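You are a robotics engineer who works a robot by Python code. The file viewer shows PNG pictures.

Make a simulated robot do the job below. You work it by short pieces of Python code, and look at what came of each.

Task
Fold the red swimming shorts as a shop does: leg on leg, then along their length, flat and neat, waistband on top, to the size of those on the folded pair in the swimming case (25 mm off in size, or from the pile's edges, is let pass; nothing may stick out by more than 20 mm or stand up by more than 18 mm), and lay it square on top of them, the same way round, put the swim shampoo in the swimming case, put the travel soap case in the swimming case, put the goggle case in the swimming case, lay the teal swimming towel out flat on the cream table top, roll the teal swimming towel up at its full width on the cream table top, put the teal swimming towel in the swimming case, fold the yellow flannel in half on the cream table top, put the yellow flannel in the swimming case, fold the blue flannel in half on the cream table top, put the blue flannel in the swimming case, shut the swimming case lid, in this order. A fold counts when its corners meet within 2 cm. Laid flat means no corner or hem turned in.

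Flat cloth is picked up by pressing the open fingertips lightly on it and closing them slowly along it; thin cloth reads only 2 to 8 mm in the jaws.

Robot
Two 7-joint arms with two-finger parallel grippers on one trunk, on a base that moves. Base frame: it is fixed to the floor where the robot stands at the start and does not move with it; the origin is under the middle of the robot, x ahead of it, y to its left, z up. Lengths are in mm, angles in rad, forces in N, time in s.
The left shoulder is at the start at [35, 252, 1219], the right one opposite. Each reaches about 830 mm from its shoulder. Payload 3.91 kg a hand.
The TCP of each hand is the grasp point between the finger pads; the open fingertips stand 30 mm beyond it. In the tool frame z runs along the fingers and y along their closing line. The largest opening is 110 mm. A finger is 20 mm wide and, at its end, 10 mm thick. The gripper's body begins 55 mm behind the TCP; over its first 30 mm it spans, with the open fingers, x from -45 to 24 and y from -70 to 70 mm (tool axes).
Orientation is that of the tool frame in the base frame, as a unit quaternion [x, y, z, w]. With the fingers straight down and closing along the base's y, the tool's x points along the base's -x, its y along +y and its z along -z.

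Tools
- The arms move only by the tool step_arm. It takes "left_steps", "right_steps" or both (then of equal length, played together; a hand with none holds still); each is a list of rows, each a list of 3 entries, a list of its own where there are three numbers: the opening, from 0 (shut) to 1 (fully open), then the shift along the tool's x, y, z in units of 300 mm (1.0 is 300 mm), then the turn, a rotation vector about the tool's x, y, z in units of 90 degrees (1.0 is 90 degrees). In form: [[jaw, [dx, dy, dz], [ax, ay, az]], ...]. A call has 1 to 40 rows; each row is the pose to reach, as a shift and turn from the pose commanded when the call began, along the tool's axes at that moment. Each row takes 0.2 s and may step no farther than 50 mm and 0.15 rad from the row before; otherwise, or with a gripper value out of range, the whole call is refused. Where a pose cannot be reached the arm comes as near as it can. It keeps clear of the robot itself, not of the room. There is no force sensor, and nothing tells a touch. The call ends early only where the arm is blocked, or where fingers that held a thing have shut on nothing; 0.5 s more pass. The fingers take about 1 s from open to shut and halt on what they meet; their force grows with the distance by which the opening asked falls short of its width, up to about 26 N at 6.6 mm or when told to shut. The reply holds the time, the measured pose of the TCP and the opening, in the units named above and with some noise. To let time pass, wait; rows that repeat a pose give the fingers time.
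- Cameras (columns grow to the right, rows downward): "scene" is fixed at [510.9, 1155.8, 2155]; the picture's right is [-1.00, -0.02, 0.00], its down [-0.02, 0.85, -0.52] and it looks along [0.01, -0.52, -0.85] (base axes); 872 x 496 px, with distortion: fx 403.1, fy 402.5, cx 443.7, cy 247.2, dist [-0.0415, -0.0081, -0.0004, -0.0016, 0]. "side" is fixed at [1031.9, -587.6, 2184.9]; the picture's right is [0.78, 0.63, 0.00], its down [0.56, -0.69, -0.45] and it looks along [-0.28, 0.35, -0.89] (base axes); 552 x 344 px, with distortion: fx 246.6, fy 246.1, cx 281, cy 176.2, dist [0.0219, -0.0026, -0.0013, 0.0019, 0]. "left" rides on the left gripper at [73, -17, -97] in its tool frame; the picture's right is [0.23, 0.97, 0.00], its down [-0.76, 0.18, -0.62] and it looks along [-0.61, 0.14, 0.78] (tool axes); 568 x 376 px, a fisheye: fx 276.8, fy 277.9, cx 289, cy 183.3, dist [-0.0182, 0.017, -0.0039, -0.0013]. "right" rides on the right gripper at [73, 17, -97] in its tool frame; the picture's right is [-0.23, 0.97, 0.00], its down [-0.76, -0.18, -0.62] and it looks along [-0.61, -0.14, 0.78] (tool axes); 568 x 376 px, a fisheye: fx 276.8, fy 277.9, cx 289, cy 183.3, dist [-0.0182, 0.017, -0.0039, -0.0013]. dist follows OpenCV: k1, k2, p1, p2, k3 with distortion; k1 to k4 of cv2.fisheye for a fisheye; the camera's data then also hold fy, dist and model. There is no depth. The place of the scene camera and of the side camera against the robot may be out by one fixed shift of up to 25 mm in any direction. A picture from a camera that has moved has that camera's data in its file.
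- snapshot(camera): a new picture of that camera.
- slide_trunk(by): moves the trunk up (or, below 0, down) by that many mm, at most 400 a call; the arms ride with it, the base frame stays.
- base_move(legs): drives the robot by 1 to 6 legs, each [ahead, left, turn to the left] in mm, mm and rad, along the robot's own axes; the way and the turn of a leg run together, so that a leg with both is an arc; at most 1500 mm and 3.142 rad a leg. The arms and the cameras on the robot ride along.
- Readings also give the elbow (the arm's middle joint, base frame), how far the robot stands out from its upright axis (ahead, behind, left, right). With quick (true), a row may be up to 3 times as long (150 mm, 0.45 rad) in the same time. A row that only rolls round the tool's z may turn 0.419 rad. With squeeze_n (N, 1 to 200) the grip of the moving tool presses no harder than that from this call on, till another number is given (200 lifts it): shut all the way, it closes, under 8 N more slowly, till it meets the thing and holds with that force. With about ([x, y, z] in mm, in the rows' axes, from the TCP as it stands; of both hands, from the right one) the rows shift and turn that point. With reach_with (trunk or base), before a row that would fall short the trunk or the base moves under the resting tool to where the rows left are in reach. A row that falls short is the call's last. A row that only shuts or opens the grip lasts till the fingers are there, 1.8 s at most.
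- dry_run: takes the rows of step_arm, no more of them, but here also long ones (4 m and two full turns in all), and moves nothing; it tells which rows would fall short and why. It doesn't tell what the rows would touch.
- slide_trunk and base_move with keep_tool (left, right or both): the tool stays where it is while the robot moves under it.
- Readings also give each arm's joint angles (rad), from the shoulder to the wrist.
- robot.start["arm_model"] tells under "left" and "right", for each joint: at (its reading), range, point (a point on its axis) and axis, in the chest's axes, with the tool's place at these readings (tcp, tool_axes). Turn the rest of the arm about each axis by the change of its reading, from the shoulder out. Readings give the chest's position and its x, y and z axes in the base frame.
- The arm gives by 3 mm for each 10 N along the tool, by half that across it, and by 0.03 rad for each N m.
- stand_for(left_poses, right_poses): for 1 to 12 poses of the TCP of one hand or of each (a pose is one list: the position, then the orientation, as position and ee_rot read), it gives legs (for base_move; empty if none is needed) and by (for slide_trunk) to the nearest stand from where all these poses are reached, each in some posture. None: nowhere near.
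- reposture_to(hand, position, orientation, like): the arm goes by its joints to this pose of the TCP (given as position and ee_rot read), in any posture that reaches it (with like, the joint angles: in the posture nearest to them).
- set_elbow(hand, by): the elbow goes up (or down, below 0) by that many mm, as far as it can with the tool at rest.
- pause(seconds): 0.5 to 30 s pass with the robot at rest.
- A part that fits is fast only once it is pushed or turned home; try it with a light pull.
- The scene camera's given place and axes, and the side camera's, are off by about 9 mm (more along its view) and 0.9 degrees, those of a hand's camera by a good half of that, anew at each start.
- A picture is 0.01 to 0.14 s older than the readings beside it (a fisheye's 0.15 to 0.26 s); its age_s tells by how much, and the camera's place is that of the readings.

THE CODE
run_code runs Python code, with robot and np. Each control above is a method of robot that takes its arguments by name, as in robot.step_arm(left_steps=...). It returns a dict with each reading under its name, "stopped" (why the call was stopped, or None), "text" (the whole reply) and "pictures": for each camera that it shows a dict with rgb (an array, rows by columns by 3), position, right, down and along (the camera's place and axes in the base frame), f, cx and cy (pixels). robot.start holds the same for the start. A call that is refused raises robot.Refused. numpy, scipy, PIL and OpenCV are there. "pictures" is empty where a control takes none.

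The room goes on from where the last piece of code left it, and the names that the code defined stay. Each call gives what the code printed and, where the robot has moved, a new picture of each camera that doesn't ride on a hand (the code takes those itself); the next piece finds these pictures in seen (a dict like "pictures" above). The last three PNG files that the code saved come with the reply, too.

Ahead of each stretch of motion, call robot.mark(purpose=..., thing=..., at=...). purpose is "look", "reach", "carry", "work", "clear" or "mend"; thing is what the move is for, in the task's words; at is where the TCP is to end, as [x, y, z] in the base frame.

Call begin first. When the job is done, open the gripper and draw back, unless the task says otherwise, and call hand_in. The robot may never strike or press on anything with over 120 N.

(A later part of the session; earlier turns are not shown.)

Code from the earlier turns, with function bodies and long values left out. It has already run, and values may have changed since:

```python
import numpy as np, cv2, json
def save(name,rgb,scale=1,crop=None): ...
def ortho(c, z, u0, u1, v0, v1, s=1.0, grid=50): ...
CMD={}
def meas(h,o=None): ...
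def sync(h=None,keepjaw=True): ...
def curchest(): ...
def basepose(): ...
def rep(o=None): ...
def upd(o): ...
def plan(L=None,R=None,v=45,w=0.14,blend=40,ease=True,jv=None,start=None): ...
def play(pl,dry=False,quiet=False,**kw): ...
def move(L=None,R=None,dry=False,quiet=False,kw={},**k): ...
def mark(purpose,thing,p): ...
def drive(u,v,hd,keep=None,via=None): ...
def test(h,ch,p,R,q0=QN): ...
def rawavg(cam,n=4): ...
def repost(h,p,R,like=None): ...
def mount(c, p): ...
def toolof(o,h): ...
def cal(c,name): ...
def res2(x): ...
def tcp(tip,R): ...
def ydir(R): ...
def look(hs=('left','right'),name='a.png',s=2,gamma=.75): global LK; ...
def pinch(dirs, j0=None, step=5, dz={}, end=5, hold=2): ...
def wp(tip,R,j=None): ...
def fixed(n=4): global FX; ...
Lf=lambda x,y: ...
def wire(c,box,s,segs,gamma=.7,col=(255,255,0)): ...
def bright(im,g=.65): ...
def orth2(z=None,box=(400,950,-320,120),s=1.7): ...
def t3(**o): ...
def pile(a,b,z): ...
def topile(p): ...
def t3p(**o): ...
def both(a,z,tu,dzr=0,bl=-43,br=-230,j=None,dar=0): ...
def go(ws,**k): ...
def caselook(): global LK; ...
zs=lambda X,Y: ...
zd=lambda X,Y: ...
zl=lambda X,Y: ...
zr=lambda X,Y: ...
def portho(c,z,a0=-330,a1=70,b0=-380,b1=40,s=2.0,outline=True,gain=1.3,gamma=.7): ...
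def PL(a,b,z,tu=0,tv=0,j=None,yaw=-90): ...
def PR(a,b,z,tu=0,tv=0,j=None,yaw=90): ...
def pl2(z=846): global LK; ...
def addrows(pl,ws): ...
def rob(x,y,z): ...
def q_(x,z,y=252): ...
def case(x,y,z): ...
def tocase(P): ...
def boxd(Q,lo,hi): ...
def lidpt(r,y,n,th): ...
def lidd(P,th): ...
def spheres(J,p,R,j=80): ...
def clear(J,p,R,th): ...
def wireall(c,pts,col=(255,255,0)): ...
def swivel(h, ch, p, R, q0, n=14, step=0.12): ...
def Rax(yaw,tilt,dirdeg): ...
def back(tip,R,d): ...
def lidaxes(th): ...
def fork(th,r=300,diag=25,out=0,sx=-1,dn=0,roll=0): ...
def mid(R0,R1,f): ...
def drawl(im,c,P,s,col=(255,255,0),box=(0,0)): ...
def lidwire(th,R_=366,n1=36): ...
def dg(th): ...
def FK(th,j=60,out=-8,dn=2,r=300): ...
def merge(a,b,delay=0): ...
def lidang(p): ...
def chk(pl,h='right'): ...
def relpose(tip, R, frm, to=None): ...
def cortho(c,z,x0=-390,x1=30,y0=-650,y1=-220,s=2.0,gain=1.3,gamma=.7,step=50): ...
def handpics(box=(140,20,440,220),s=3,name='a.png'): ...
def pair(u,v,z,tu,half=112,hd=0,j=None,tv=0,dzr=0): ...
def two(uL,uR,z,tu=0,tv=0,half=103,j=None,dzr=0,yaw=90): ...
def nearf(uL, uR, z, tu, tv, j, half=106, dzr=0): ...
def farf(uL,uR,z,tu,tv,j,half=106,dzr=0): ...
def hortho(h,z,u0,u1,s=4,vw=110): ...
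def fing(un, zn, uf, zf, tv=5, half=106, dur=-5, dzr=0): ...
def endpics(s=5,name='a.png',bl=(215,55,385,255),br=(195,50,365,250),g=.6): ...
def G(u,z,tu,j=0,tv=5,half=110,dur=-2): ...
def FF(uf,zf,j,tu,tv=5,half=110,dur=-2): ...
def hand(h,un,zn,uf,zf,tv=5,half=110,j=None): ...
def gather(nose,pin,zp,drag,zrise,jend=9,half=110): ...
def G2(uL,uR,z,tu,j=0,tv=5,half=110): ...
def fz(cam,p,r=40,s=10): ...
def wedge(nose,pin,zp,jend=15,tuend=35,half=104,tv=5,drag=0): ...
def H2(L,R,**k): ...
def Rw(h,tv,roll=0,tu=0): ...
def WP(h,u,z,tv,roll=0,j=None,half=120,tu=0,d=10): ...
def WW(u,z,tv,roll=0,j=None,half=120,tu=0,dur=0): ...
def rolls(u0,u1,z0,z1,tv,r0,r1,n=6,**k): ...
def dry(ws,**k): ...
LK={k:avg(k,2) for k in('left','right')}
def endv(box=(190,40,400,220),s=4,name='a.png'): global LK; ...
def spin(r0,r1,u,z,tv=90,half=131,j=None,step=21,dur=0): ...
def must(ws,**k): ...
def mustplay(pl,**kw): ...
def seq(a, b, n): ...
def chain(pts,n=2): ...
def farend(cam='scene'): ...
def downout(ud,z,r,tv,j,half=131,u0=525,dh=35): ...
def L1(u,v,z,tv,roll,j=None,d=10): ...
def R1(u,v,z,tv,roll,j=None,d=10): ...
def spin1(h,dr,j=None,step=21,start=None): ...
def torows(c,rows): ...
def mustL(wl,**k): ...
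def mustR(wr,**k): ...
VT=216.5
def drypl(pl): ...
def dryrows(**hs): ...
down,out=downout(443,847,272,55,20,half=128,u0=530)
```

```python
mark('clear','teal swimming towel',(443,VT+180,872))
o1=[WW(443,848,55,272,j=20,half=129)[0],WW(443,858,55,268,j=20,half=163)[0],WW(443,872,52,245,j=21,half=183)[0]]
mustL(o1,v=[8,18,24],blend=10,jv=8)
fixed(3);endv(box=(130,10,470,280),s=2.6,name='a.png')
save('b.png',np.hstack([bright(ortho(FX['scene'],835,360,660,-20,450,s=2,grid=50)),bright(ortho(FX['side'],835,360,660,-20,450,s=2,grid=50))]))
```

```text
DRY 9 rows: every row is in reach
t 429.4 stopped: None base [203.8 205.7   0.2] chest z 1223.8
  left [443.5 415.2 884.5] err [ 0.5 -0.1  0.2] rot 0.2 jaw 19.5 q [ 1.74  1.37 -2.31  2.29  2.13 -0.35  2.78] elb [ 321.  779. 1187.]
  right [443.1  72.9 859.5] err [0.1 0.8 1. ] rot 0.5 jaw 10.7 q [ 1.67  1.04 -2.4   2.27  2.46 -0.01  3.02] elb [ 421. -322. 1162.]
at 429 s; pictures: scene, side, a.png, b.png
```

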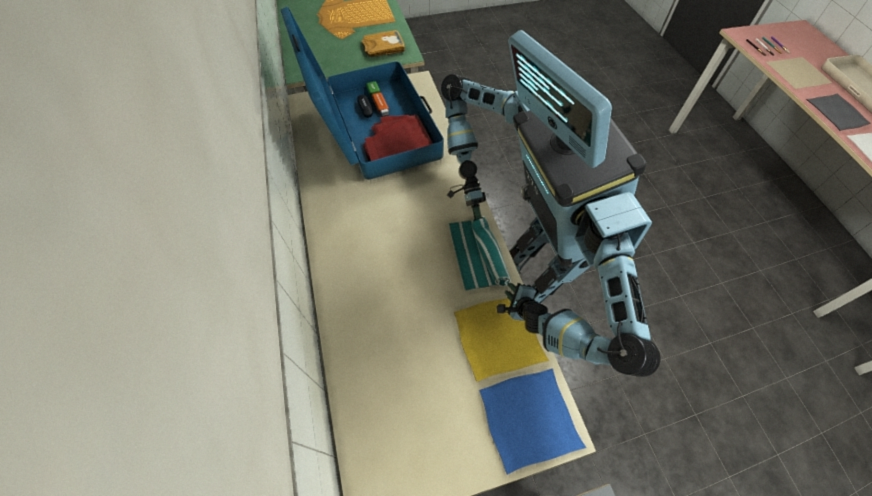

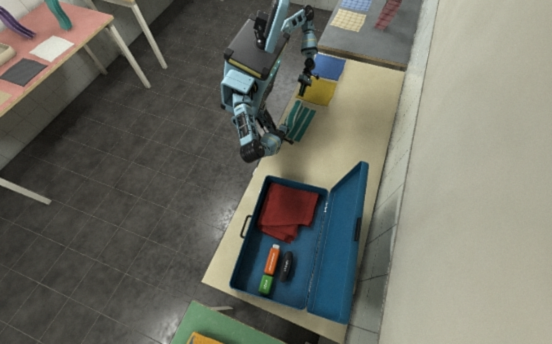

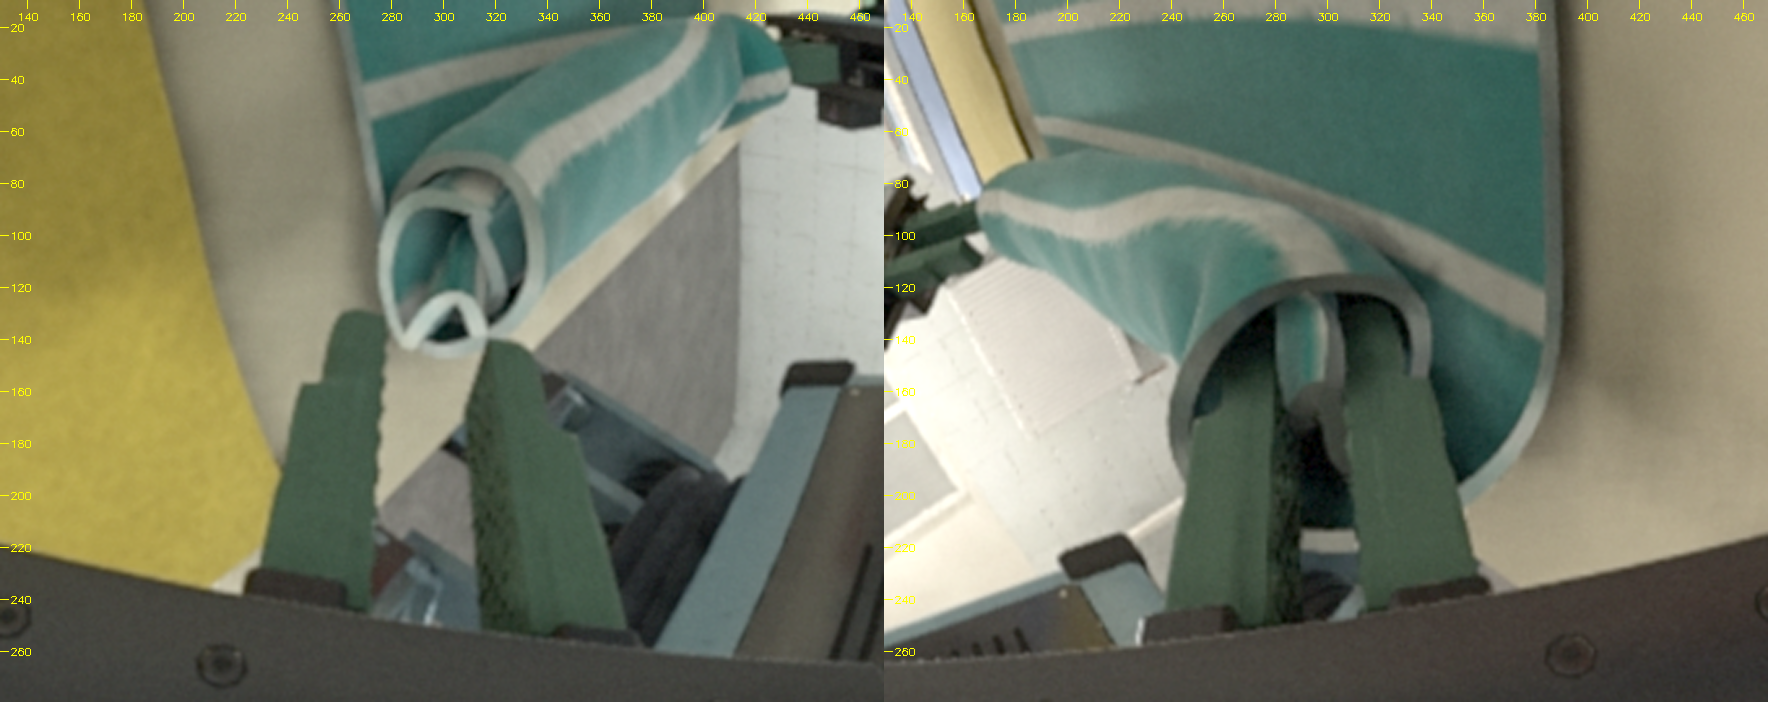

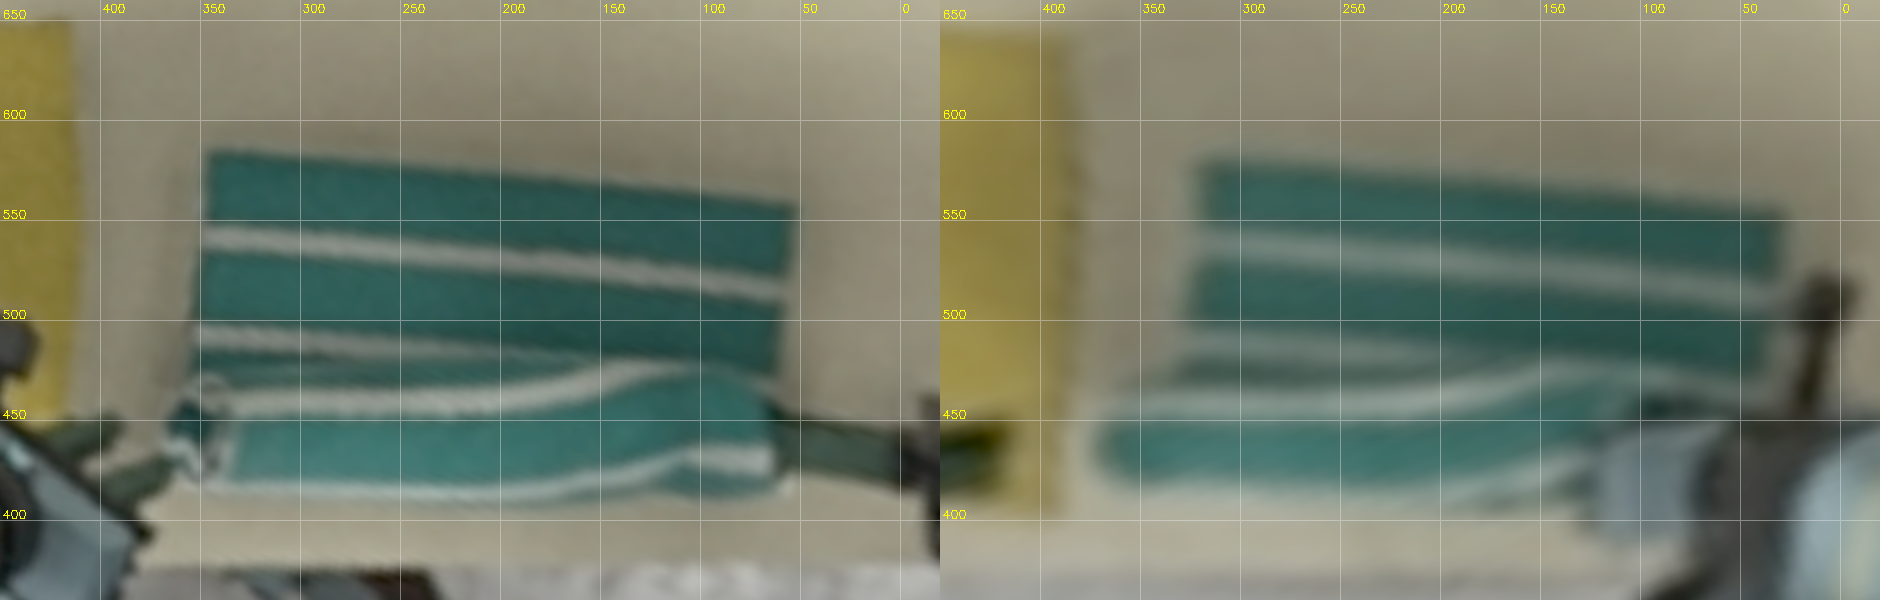

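```python
mark('reach','teal swimming towel',(446,335,838))
rows=spin1('left',45-245,None)
pl={'left':rows}
p2=plan([L1(446,362,876,46,0,80)],None,v=20,w=.14,start={'left':rows[-1]},jv=14)
pl['left']=rows+p2['left']
mustplay(pl)
endv(box=(130,10,470,280),s=2.6,name='a.png')
save('b.png',np.hstack([bright(ortho(LK['left'],z,380,520,270,400,s=5,grid=10)) for z in (821,840)]))
```

```text
DRY 18 rows: every row is in reach
t 433.5 stopped: None base [203.8 205.7   0.2] chest z 1223.1
  left [445.9 375.9 890.3] err [-0.1 -0.4  0.4] rot 0.3 jaw 80.4 q [ 1.38  1.29 -1.87  2.4   1.4  -0.46 -0.69] elb [ 337.  769. 1155.]
  right [443.1  72.9 859.5] err [0.1 0.8 1. ] rot 0.4 jaw 10.7 q [ 1.68  1.04 -2.4   2.28  2.46 -0.01  3.02] elb [ 423. -322. 1162.]
at 433 s; pictures: scene, side, a.png, b.png
```

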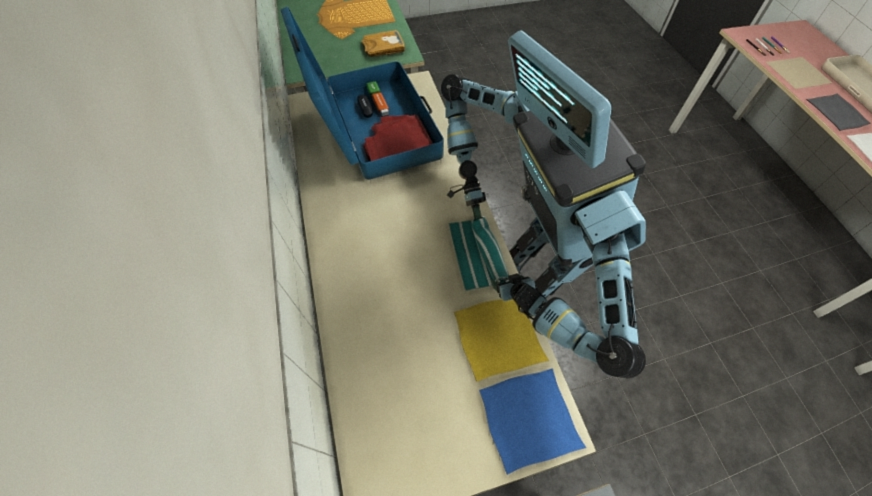

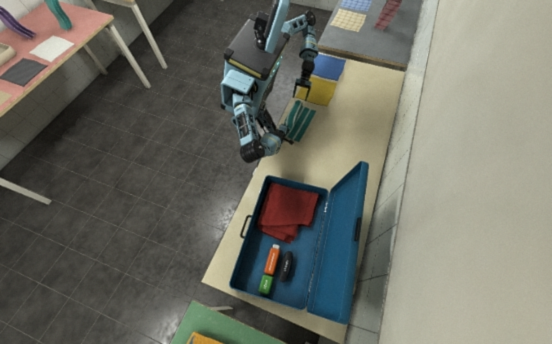

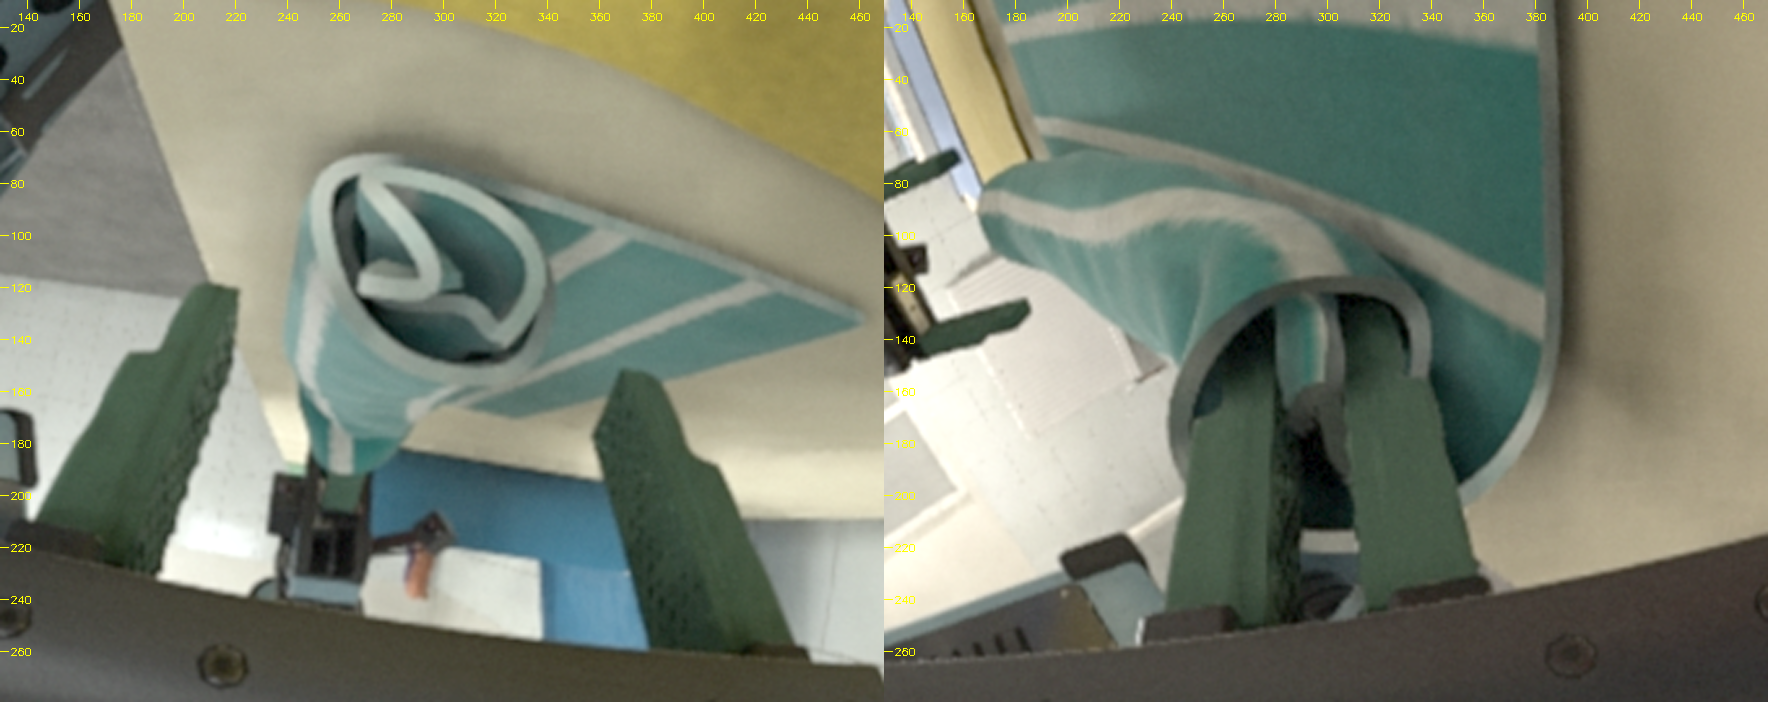

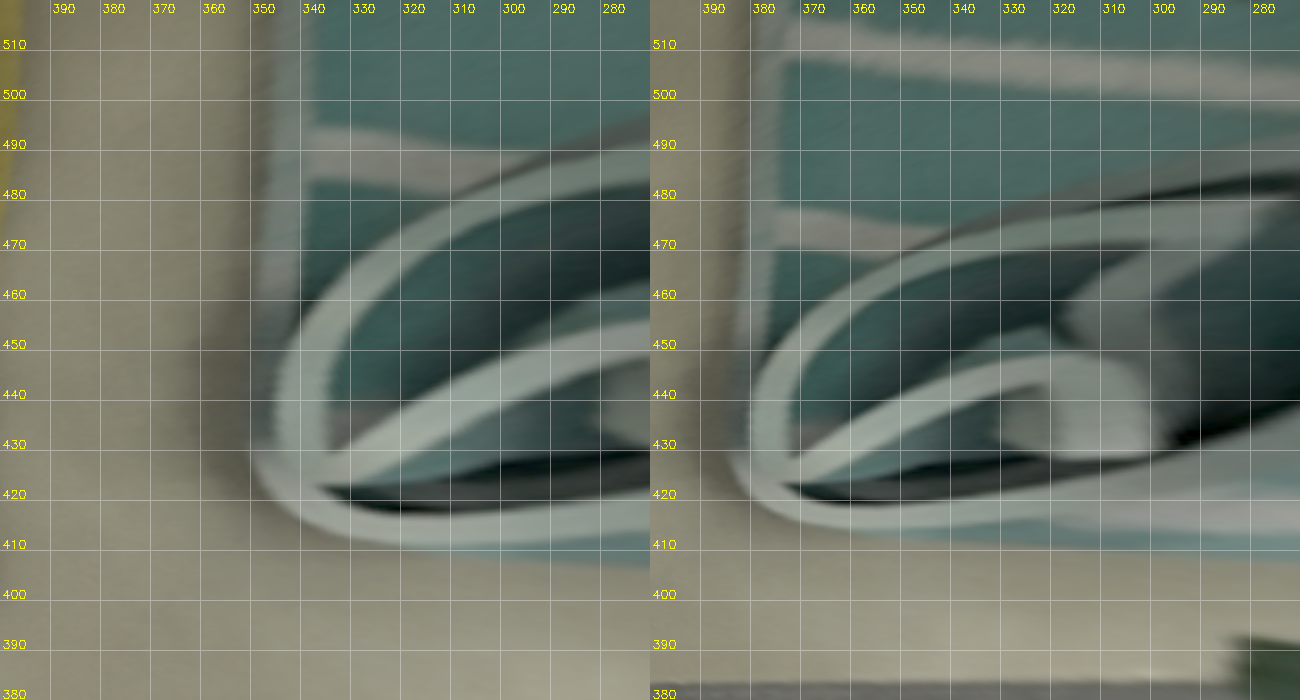

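```python
mustL([L1(444,338,858,43,0,76),L1(444,327,839,42,0,76)],v=[20,14],blend=10)
rows=[L1(444+du,327,839,42,0,j) for du,j in ((2,66),(6,52),(11,38),(15,24),(16,12),(16,0),(16,0))]
mustplay({'left':rows})
endv(box=(130,10,470,280),s=2.6,name='a.png')
```

```text
DRY 5 rows: every row is in reach
t 434.7 stopped: None base [203.8 205.6   0.2] chest z 1223.1
  left [443.6 340.  854.2] err [-0.4 -0.4  0.3] rot 0.2 jaw 76.4 q [ 1.26  1.11 -1.83  2.35  1.01 -0.53 -0.32] elb [ 374.  743. 1114.]
  right [443.1  72.9 859.5] err [0.1 0.8 1. ] rot 0.4 jaw 10.7 q [ 1.68  1.04 -2.4   2.28  2.46 -0.01  3.02] elb [ 423. -322. 1162.]
DRY 7 rows: every row is in reach
t 438.5 stopped: None base [203.8 205.6   0.2] chest z 1223.1
  left [459.5 339.4 855.7] err [-0.5 -1.   1.8] rot 0.1 jaw 20.0 q [ 1.3   1.1  -1.82  2.31  1.1  -0.53 -0.38] elb [ 383.  740. 1117.]
  right [443.   72.9 859.4] err [-0.   0.8  0.9] rot 0.5 jaw 10.8 q [ 1.68  1.04 -2.4   2.28  2.46 -0.01  3.02] elb [ 422. -322. 1161.]
at 439 s; pictures: scene, side, a.png
```

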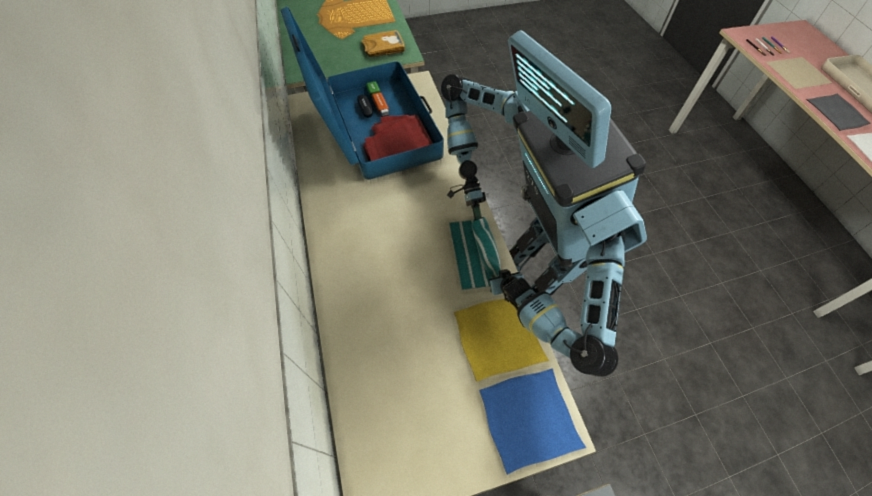

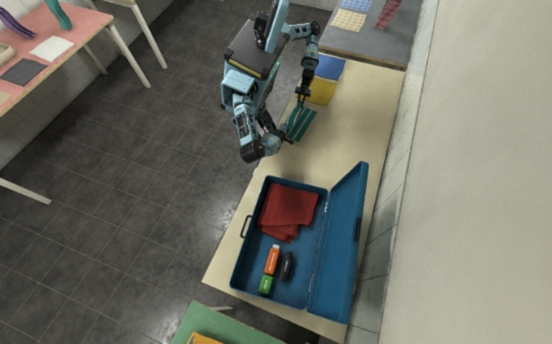

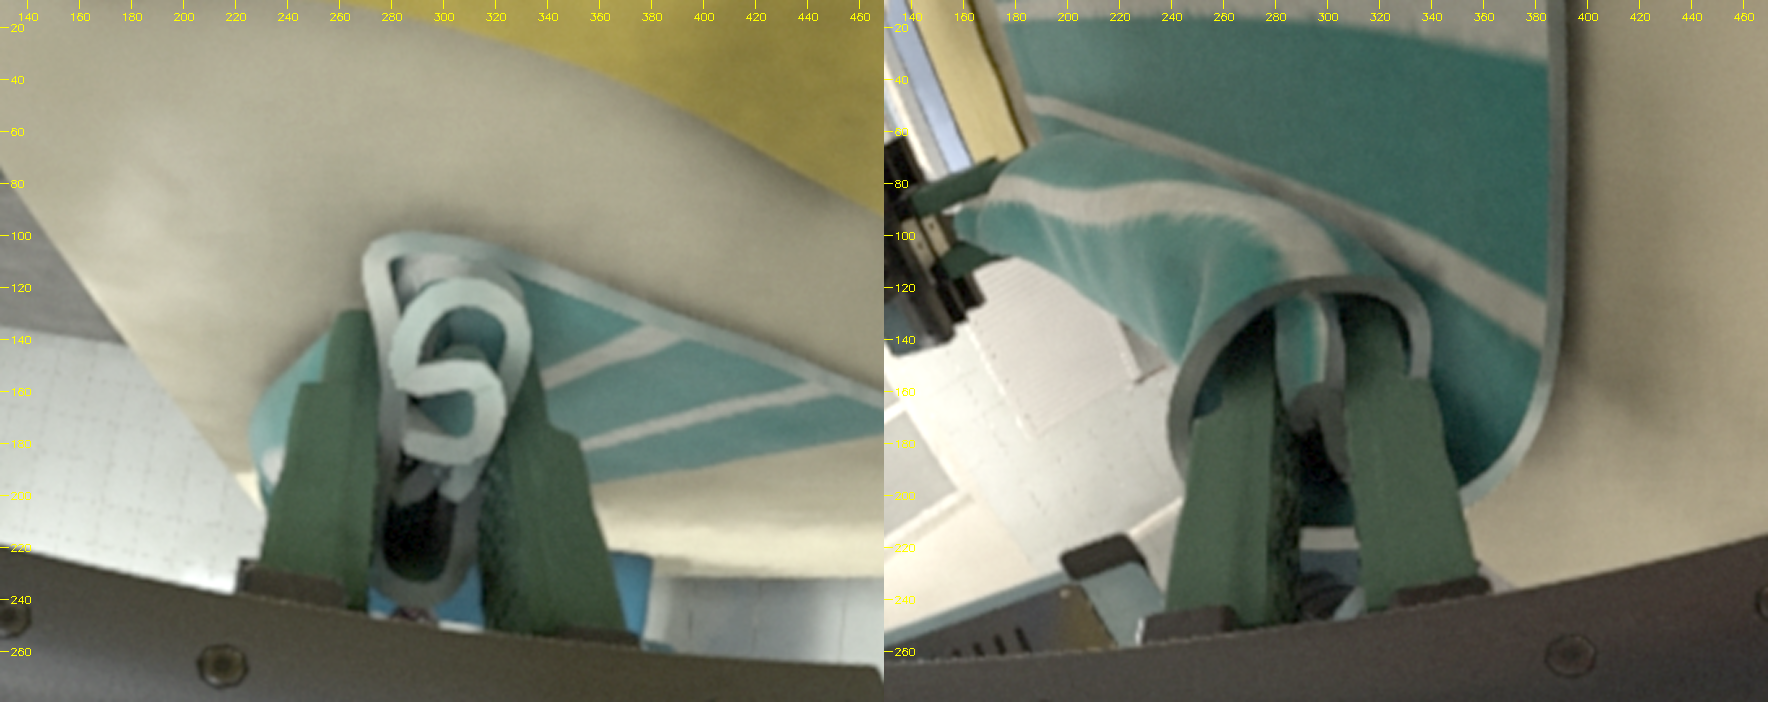

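```python
mark('clear','teal swimming towel',(443,VT-183,872))
o1=[WW(443,847,55,272,j=21,half=129)[1],WW(443,856,55,268,j=21,half=165)[1],WW(443,872,52,245,j=22,half=187)[1]]
mustR(o1,v=[8,18,24],blend=10,jv=8)
fixed(3);endv(box=(130,10,470,280),s=2.6,name='a.png')
save('b.png',np.hstack([bright(ortho(FX['scene'],835,360,660,-20,450,s=2,grid=50)),bright(ortho(FX['side'],835,360,660,-20,450,s=2,grid=50))]))
```

```text
DRY 9 rows: every row is in reach
t 440.8 stopped: None base [203.8 205.7   0.2] chest z 1223.5
  left [459.1 339.9 855.3] err [-0.9 -0.5  1.4] rot 0.2 jaw 19.6 q [ 1.3   1.1  -1.83  2.31  1.11 -0.52 -0.39] elb [ 382.  741. 1117.]
  right [442.6  14.1 884.3] err [-0.4  0.4 -0. ] rot 0.3 jaw 22.1 q [ 1.91  1.26 -2.53  2.33  2.17 -0.22  2.79] elb [ 361. -359. 1198.]
at 441 s; pictures: scene, side, a.png, b.png
```

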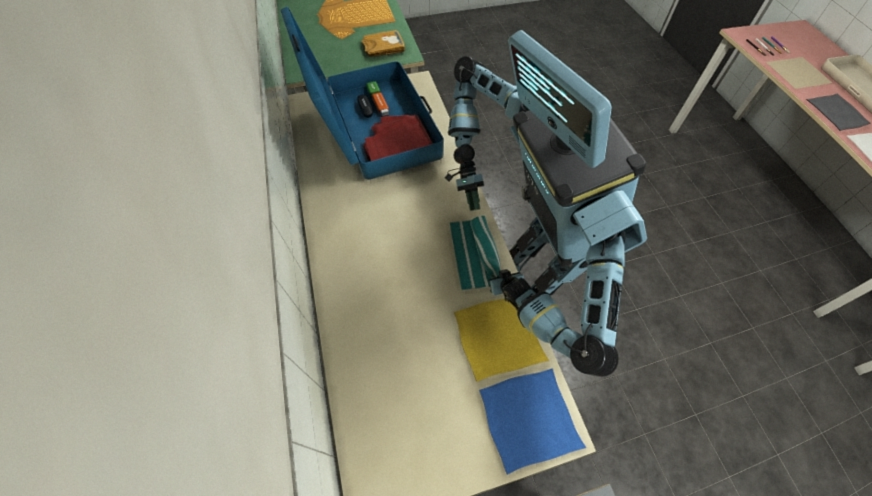

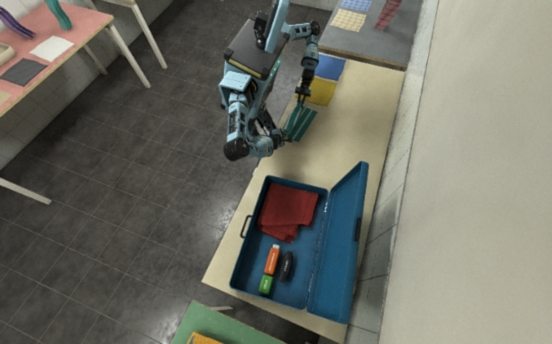

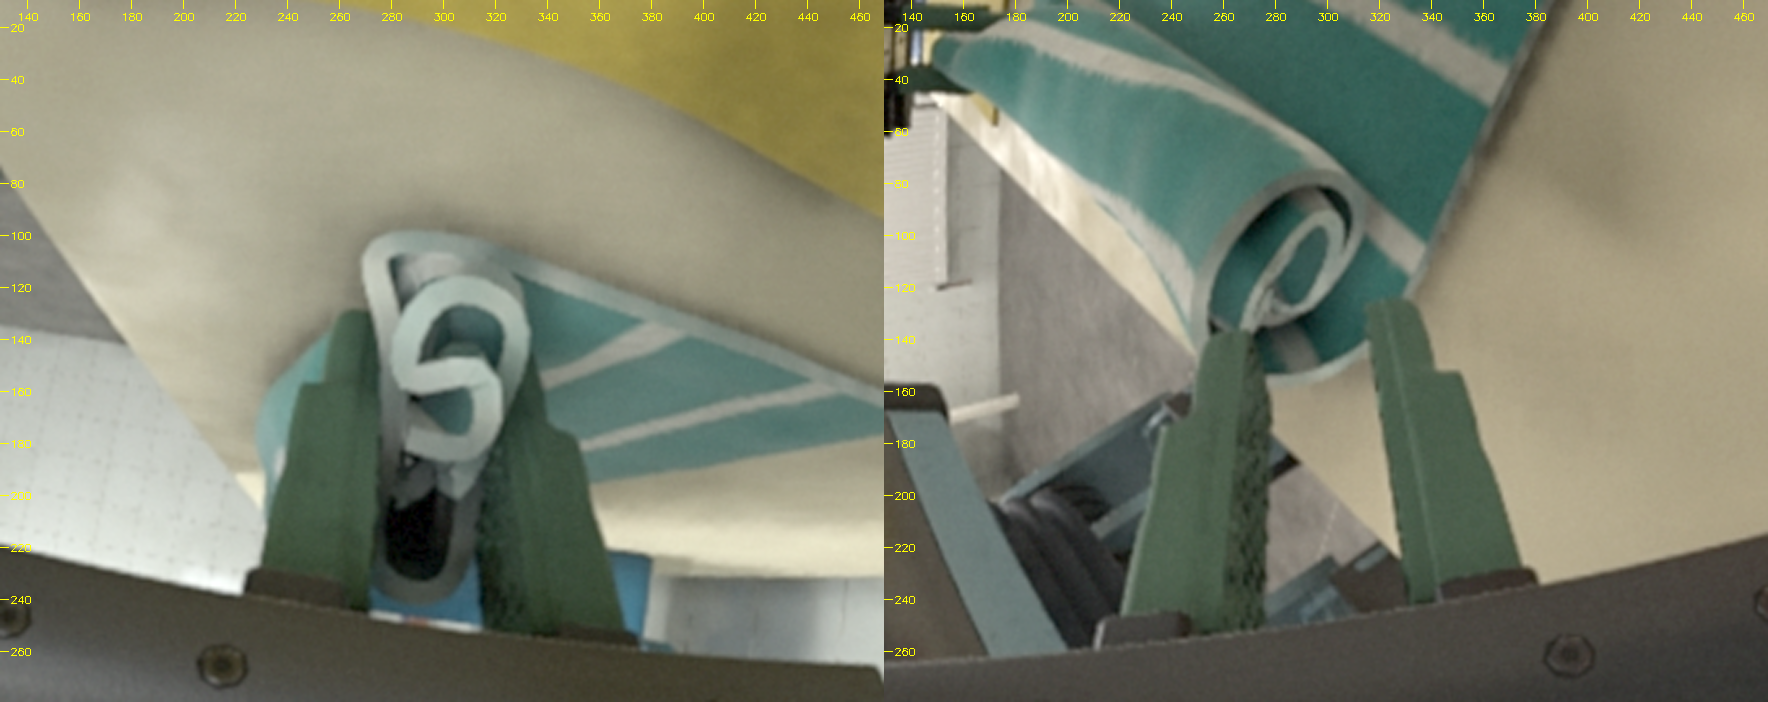

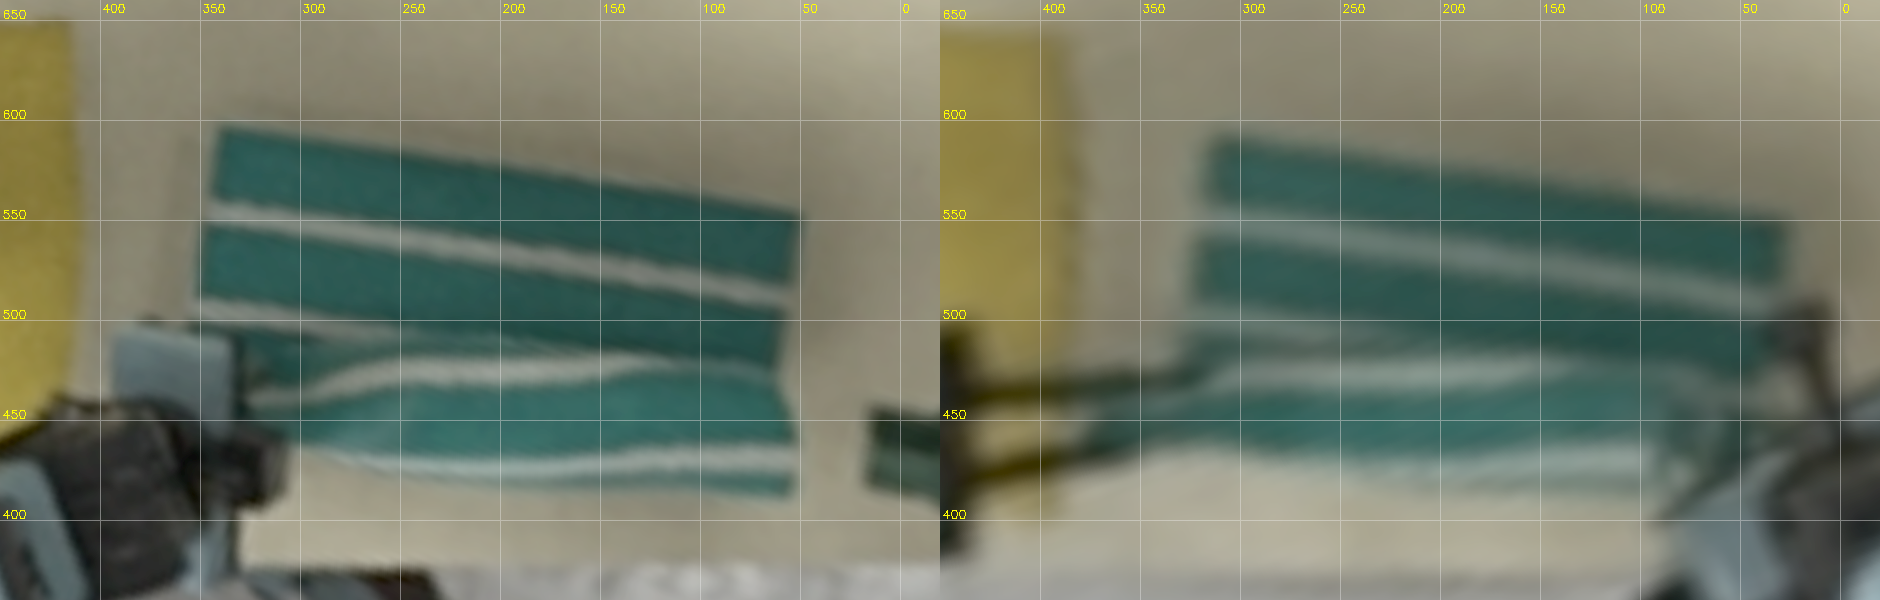

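```python
mark('reach','teal swimming towel',(446,88,838))
rows=spin1('right',45-245,None)
p2=plan(None,[R1(445,56,878,46,0,86)],v=20,w=.14,start={'right':rows[-1]},jv=14)
mustplay({'right':rows+p2['right']})
endv(box=(130,10,470,280),s=2.6,name='a.png')
save('b.png',np.hstack([bright(ortho(LK['right'],z,380,520,20,150,s=5,grid=10)) for z in (821,840)]))
```

```text
DRY 18 rows: every row is in reach
t 444.7 stopped: None base [203.8 205.7   0.2] chest z 1223.8
  left [459.2 339.9 855.3] err [-0.8 -0.5  1.4] rot 0.2 jaw 19.6 q [ 1.3   1.1  -1.83  2.31  1.11 -0.52 -0.39] elb [ 382.  741. 1118.]
  right [445.   42.  891.7] err [-0.   0.4 -0.2] rot 0.2 jaw 86.5 q [ 1.37  1.28 -1.86  2.41  1.34 -0.46 -0.62] elb [ 346. -357. 1152.]
at 445 s; pictures: scene, side, a.png, b.png
```

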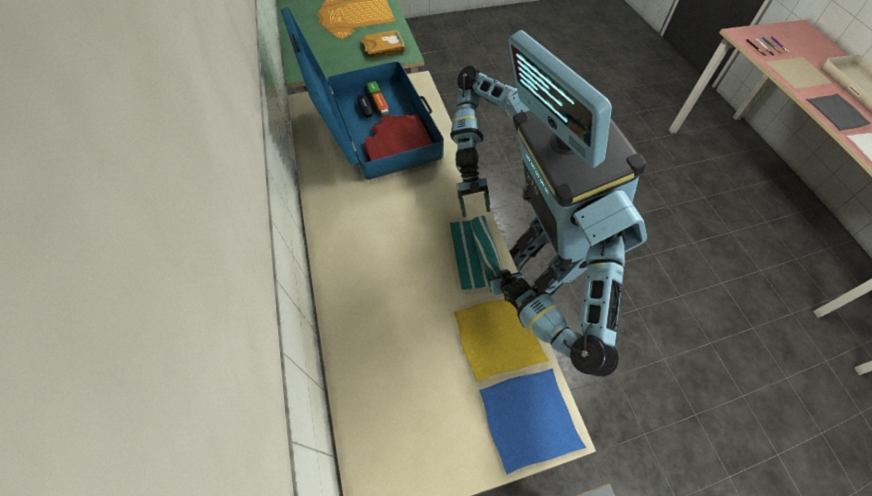

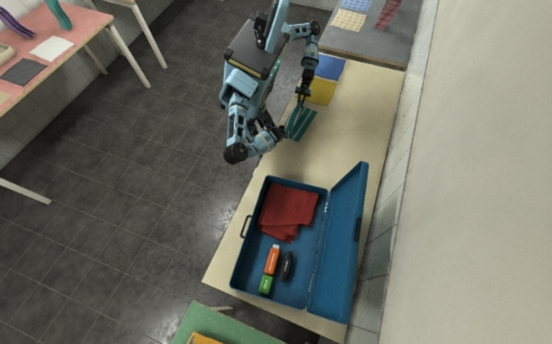

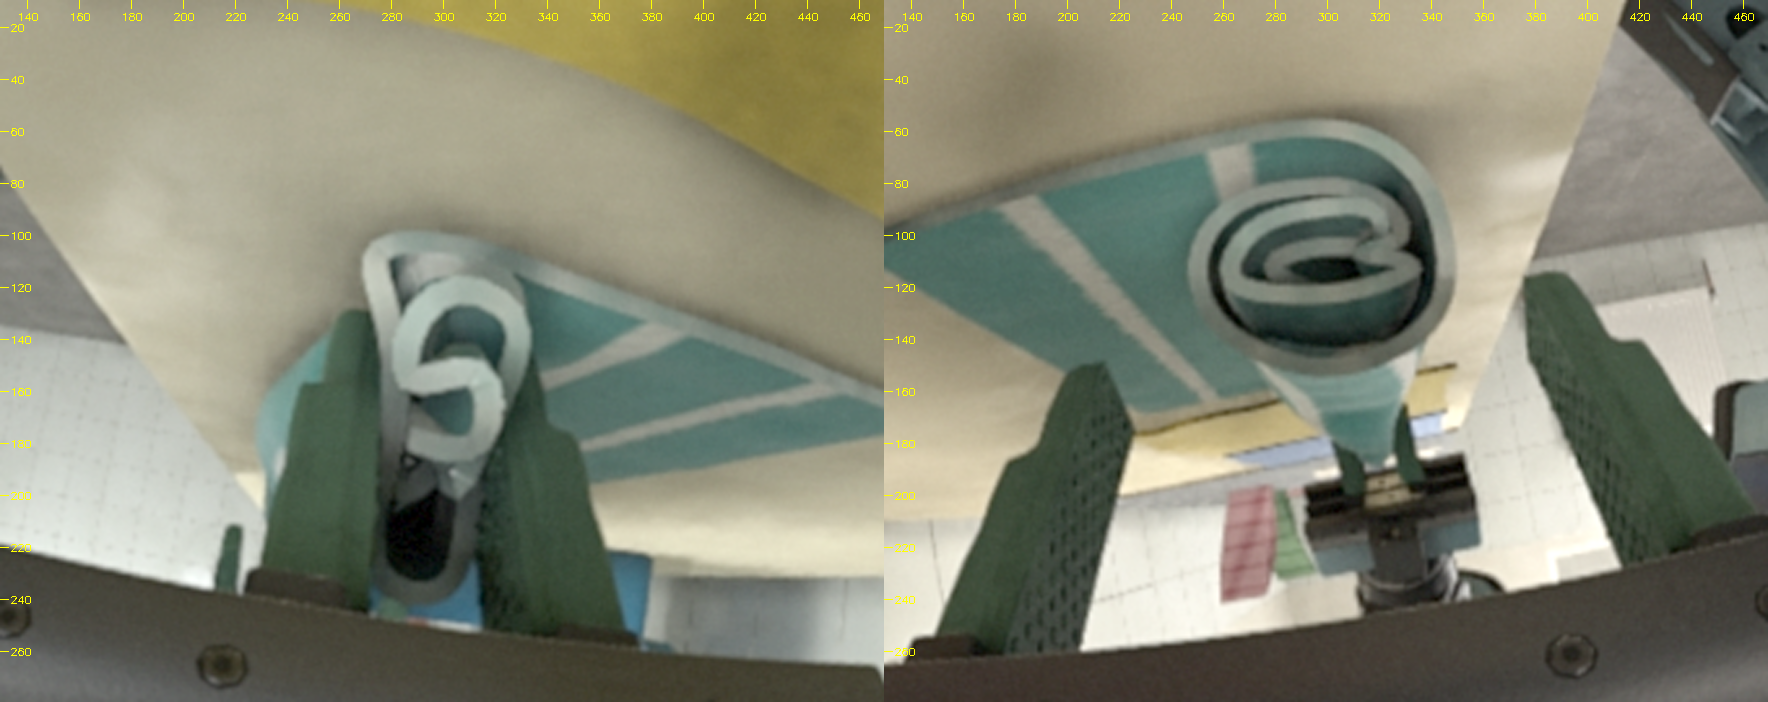

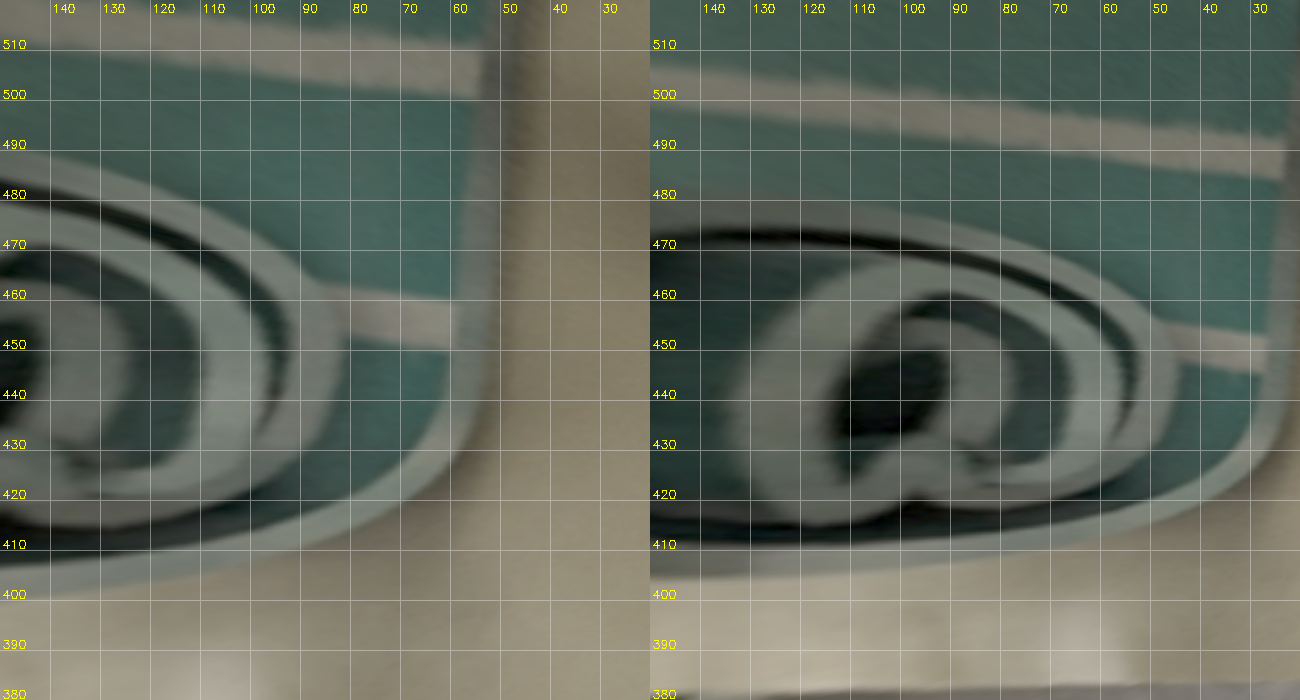

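```python
mustR([R1(443,76,858,43,0,84),R1(443,88,837.5,42,0,84)],v=[20,14],blend=10)
rows=[R1(443+du,88,837.5,42,0,j) for du,j in ((0,72),(1,56),(3,40),(5,24),(6,10),(6,0))]
mustplay({'right':rows})
fixed(3);endv(box=(130,10,470,280),s=2.6,name='a.png')
save('b.png',np.hstack([bright(ortho(FX['scene'],825,360,660,-20,450,s=2,grid=50)),bright(ortho(FX['side'],825,360,660,-20,450,s=2,grid=50))]))
```

```text
DRY 5 rows: every row is in reach
t 446.2 stopped: None base [203.8 205.6   0.2] chest z 1223.7
  left [459.1 339.9 855.3] err [-0.9 -0.5  1.4] rot 0.2 jaw 19.6 q [ 1.3   1.1  -1.83  2.31  1.11 -0.52 -0.39] elb [ 382.  741. 1117.]
  right [443.   74.8 853. ] err [-0.   0.2  0.6] rot 0.3 jaw 83.5 q [ 1.27  1.1  -1.84  2.35  0.98 -0.52 -0.27] elb [ 383. -330. 1113.]
DRY 6 rows: every row is in reach
t 450.2 stopped: None base [203.8 205.6   0.2] chest z 1223.7
  left [459.2 339.9 855.2] err [-0.8 -0.5  1.3] rot 0.2 jaw 19.7 q [ 1.3   1.1  -1.83  2.31  1.11 -0.52 -0.39] elb [ 382.  741. 1117.]
  right [449.1  75.5 852.8] err [0.1 0.8 0.4] rot 0.3 jaw 17.4 q [ 1.27  1.1  -1.83  2.34  0.99 -0.52 -0.28] elb [ 385. -330. 1113.]
at 450 s; pictures: scene, side, a.png, b.png
```

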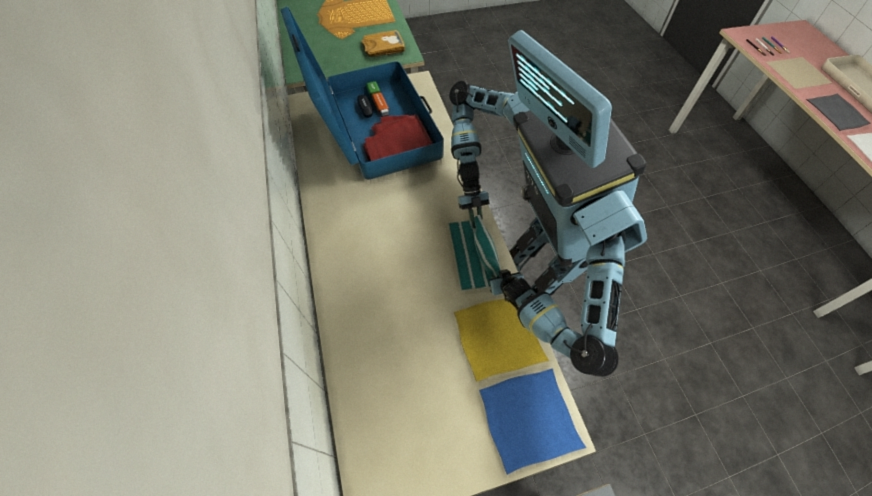

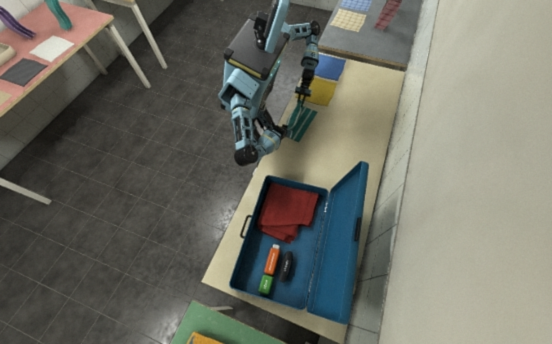

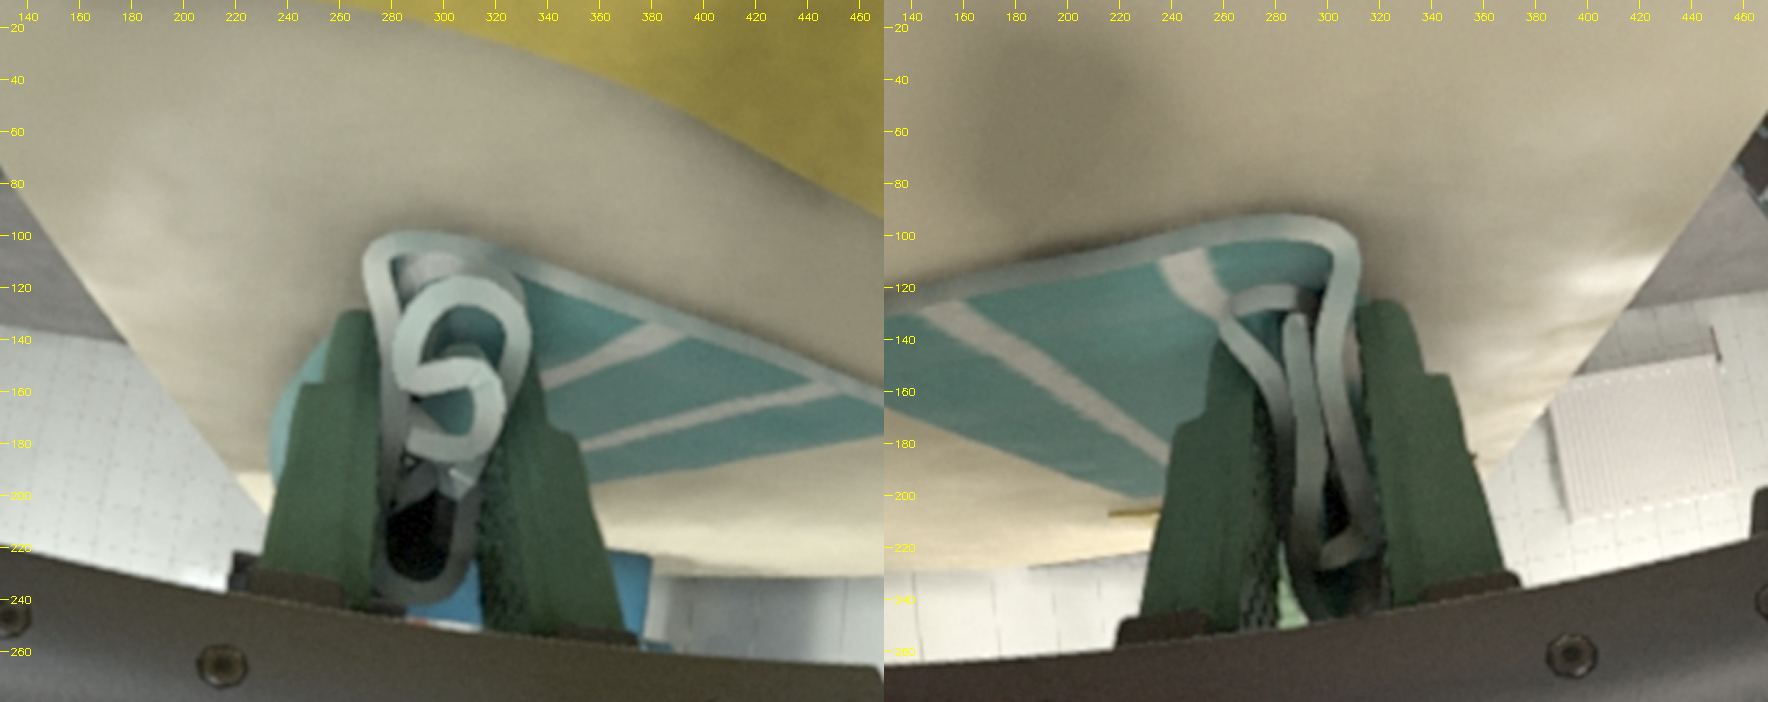

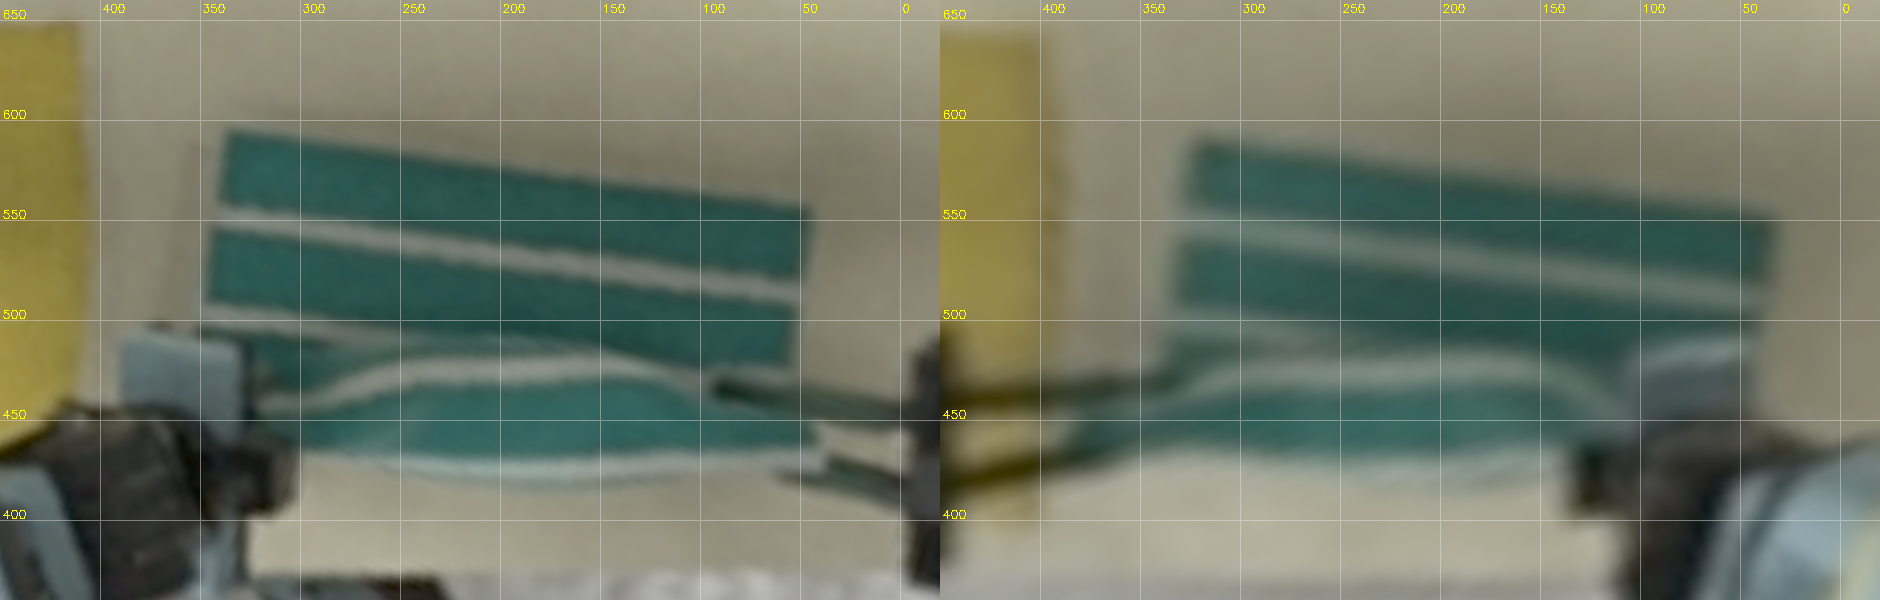

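```python
VT=207.5
mark('work','teal swimming towel',(512,VT,858))
def chain2(pts,dur,n=2):
    out=[]
    for a,b in zip(pts,pts[1:]):
        a,b=np.array(a,float),np.array(b,float)
        for f in np.linspace(0,1,n+1)[1:]:
            x=a+(b-a)*f;out.append(WW(*x[:4],half=x[4],dur=dur))
    return out
P=[(460,838.5,42,0,119.5),(464,860,47,14,119.5),(476,868,56,55,120),(492,869,60,100,120),(506,868,61,145,120),(518,858,68,185,120)]
must(chain2(P,-11),v=16,w=.147,blend=8)
fixed(3);endv(box=(130,10,470,280),s=2.6,name='a.png')
save('b.png',np.hstack([bright(ortho(FX['scene'],840,400,660,-20,450,s=2,grid=50)),bright(ortho(FX['side'],840,400,660,-20,450,s=2,grid=50))]))
```

```text
DRY 24 rows: every row is in reach
t 455.5 stopped: None base [203.8 205.7   0.2] chest z 1223.8
  left [518.4 344.8 866.9] err [ 0.4 -1.3  1.4] rot 0.3 jaw 17.0 q [ 1.08  1.09 -1.57  1.97  2.54 -0.5   1.38] elb [ 365.  739. 1091.]
  right [507.8  70.4 866.7] err [0.8 1.5 1.2] rot 0.5 jaw 14.4 q [ 1.04  1.11 -1.56  2.01  2.52 -0.46  1.38] elb [ 362. -331. 1090.]
at 456 s; pictures: scene, side, a.png, b.png
```

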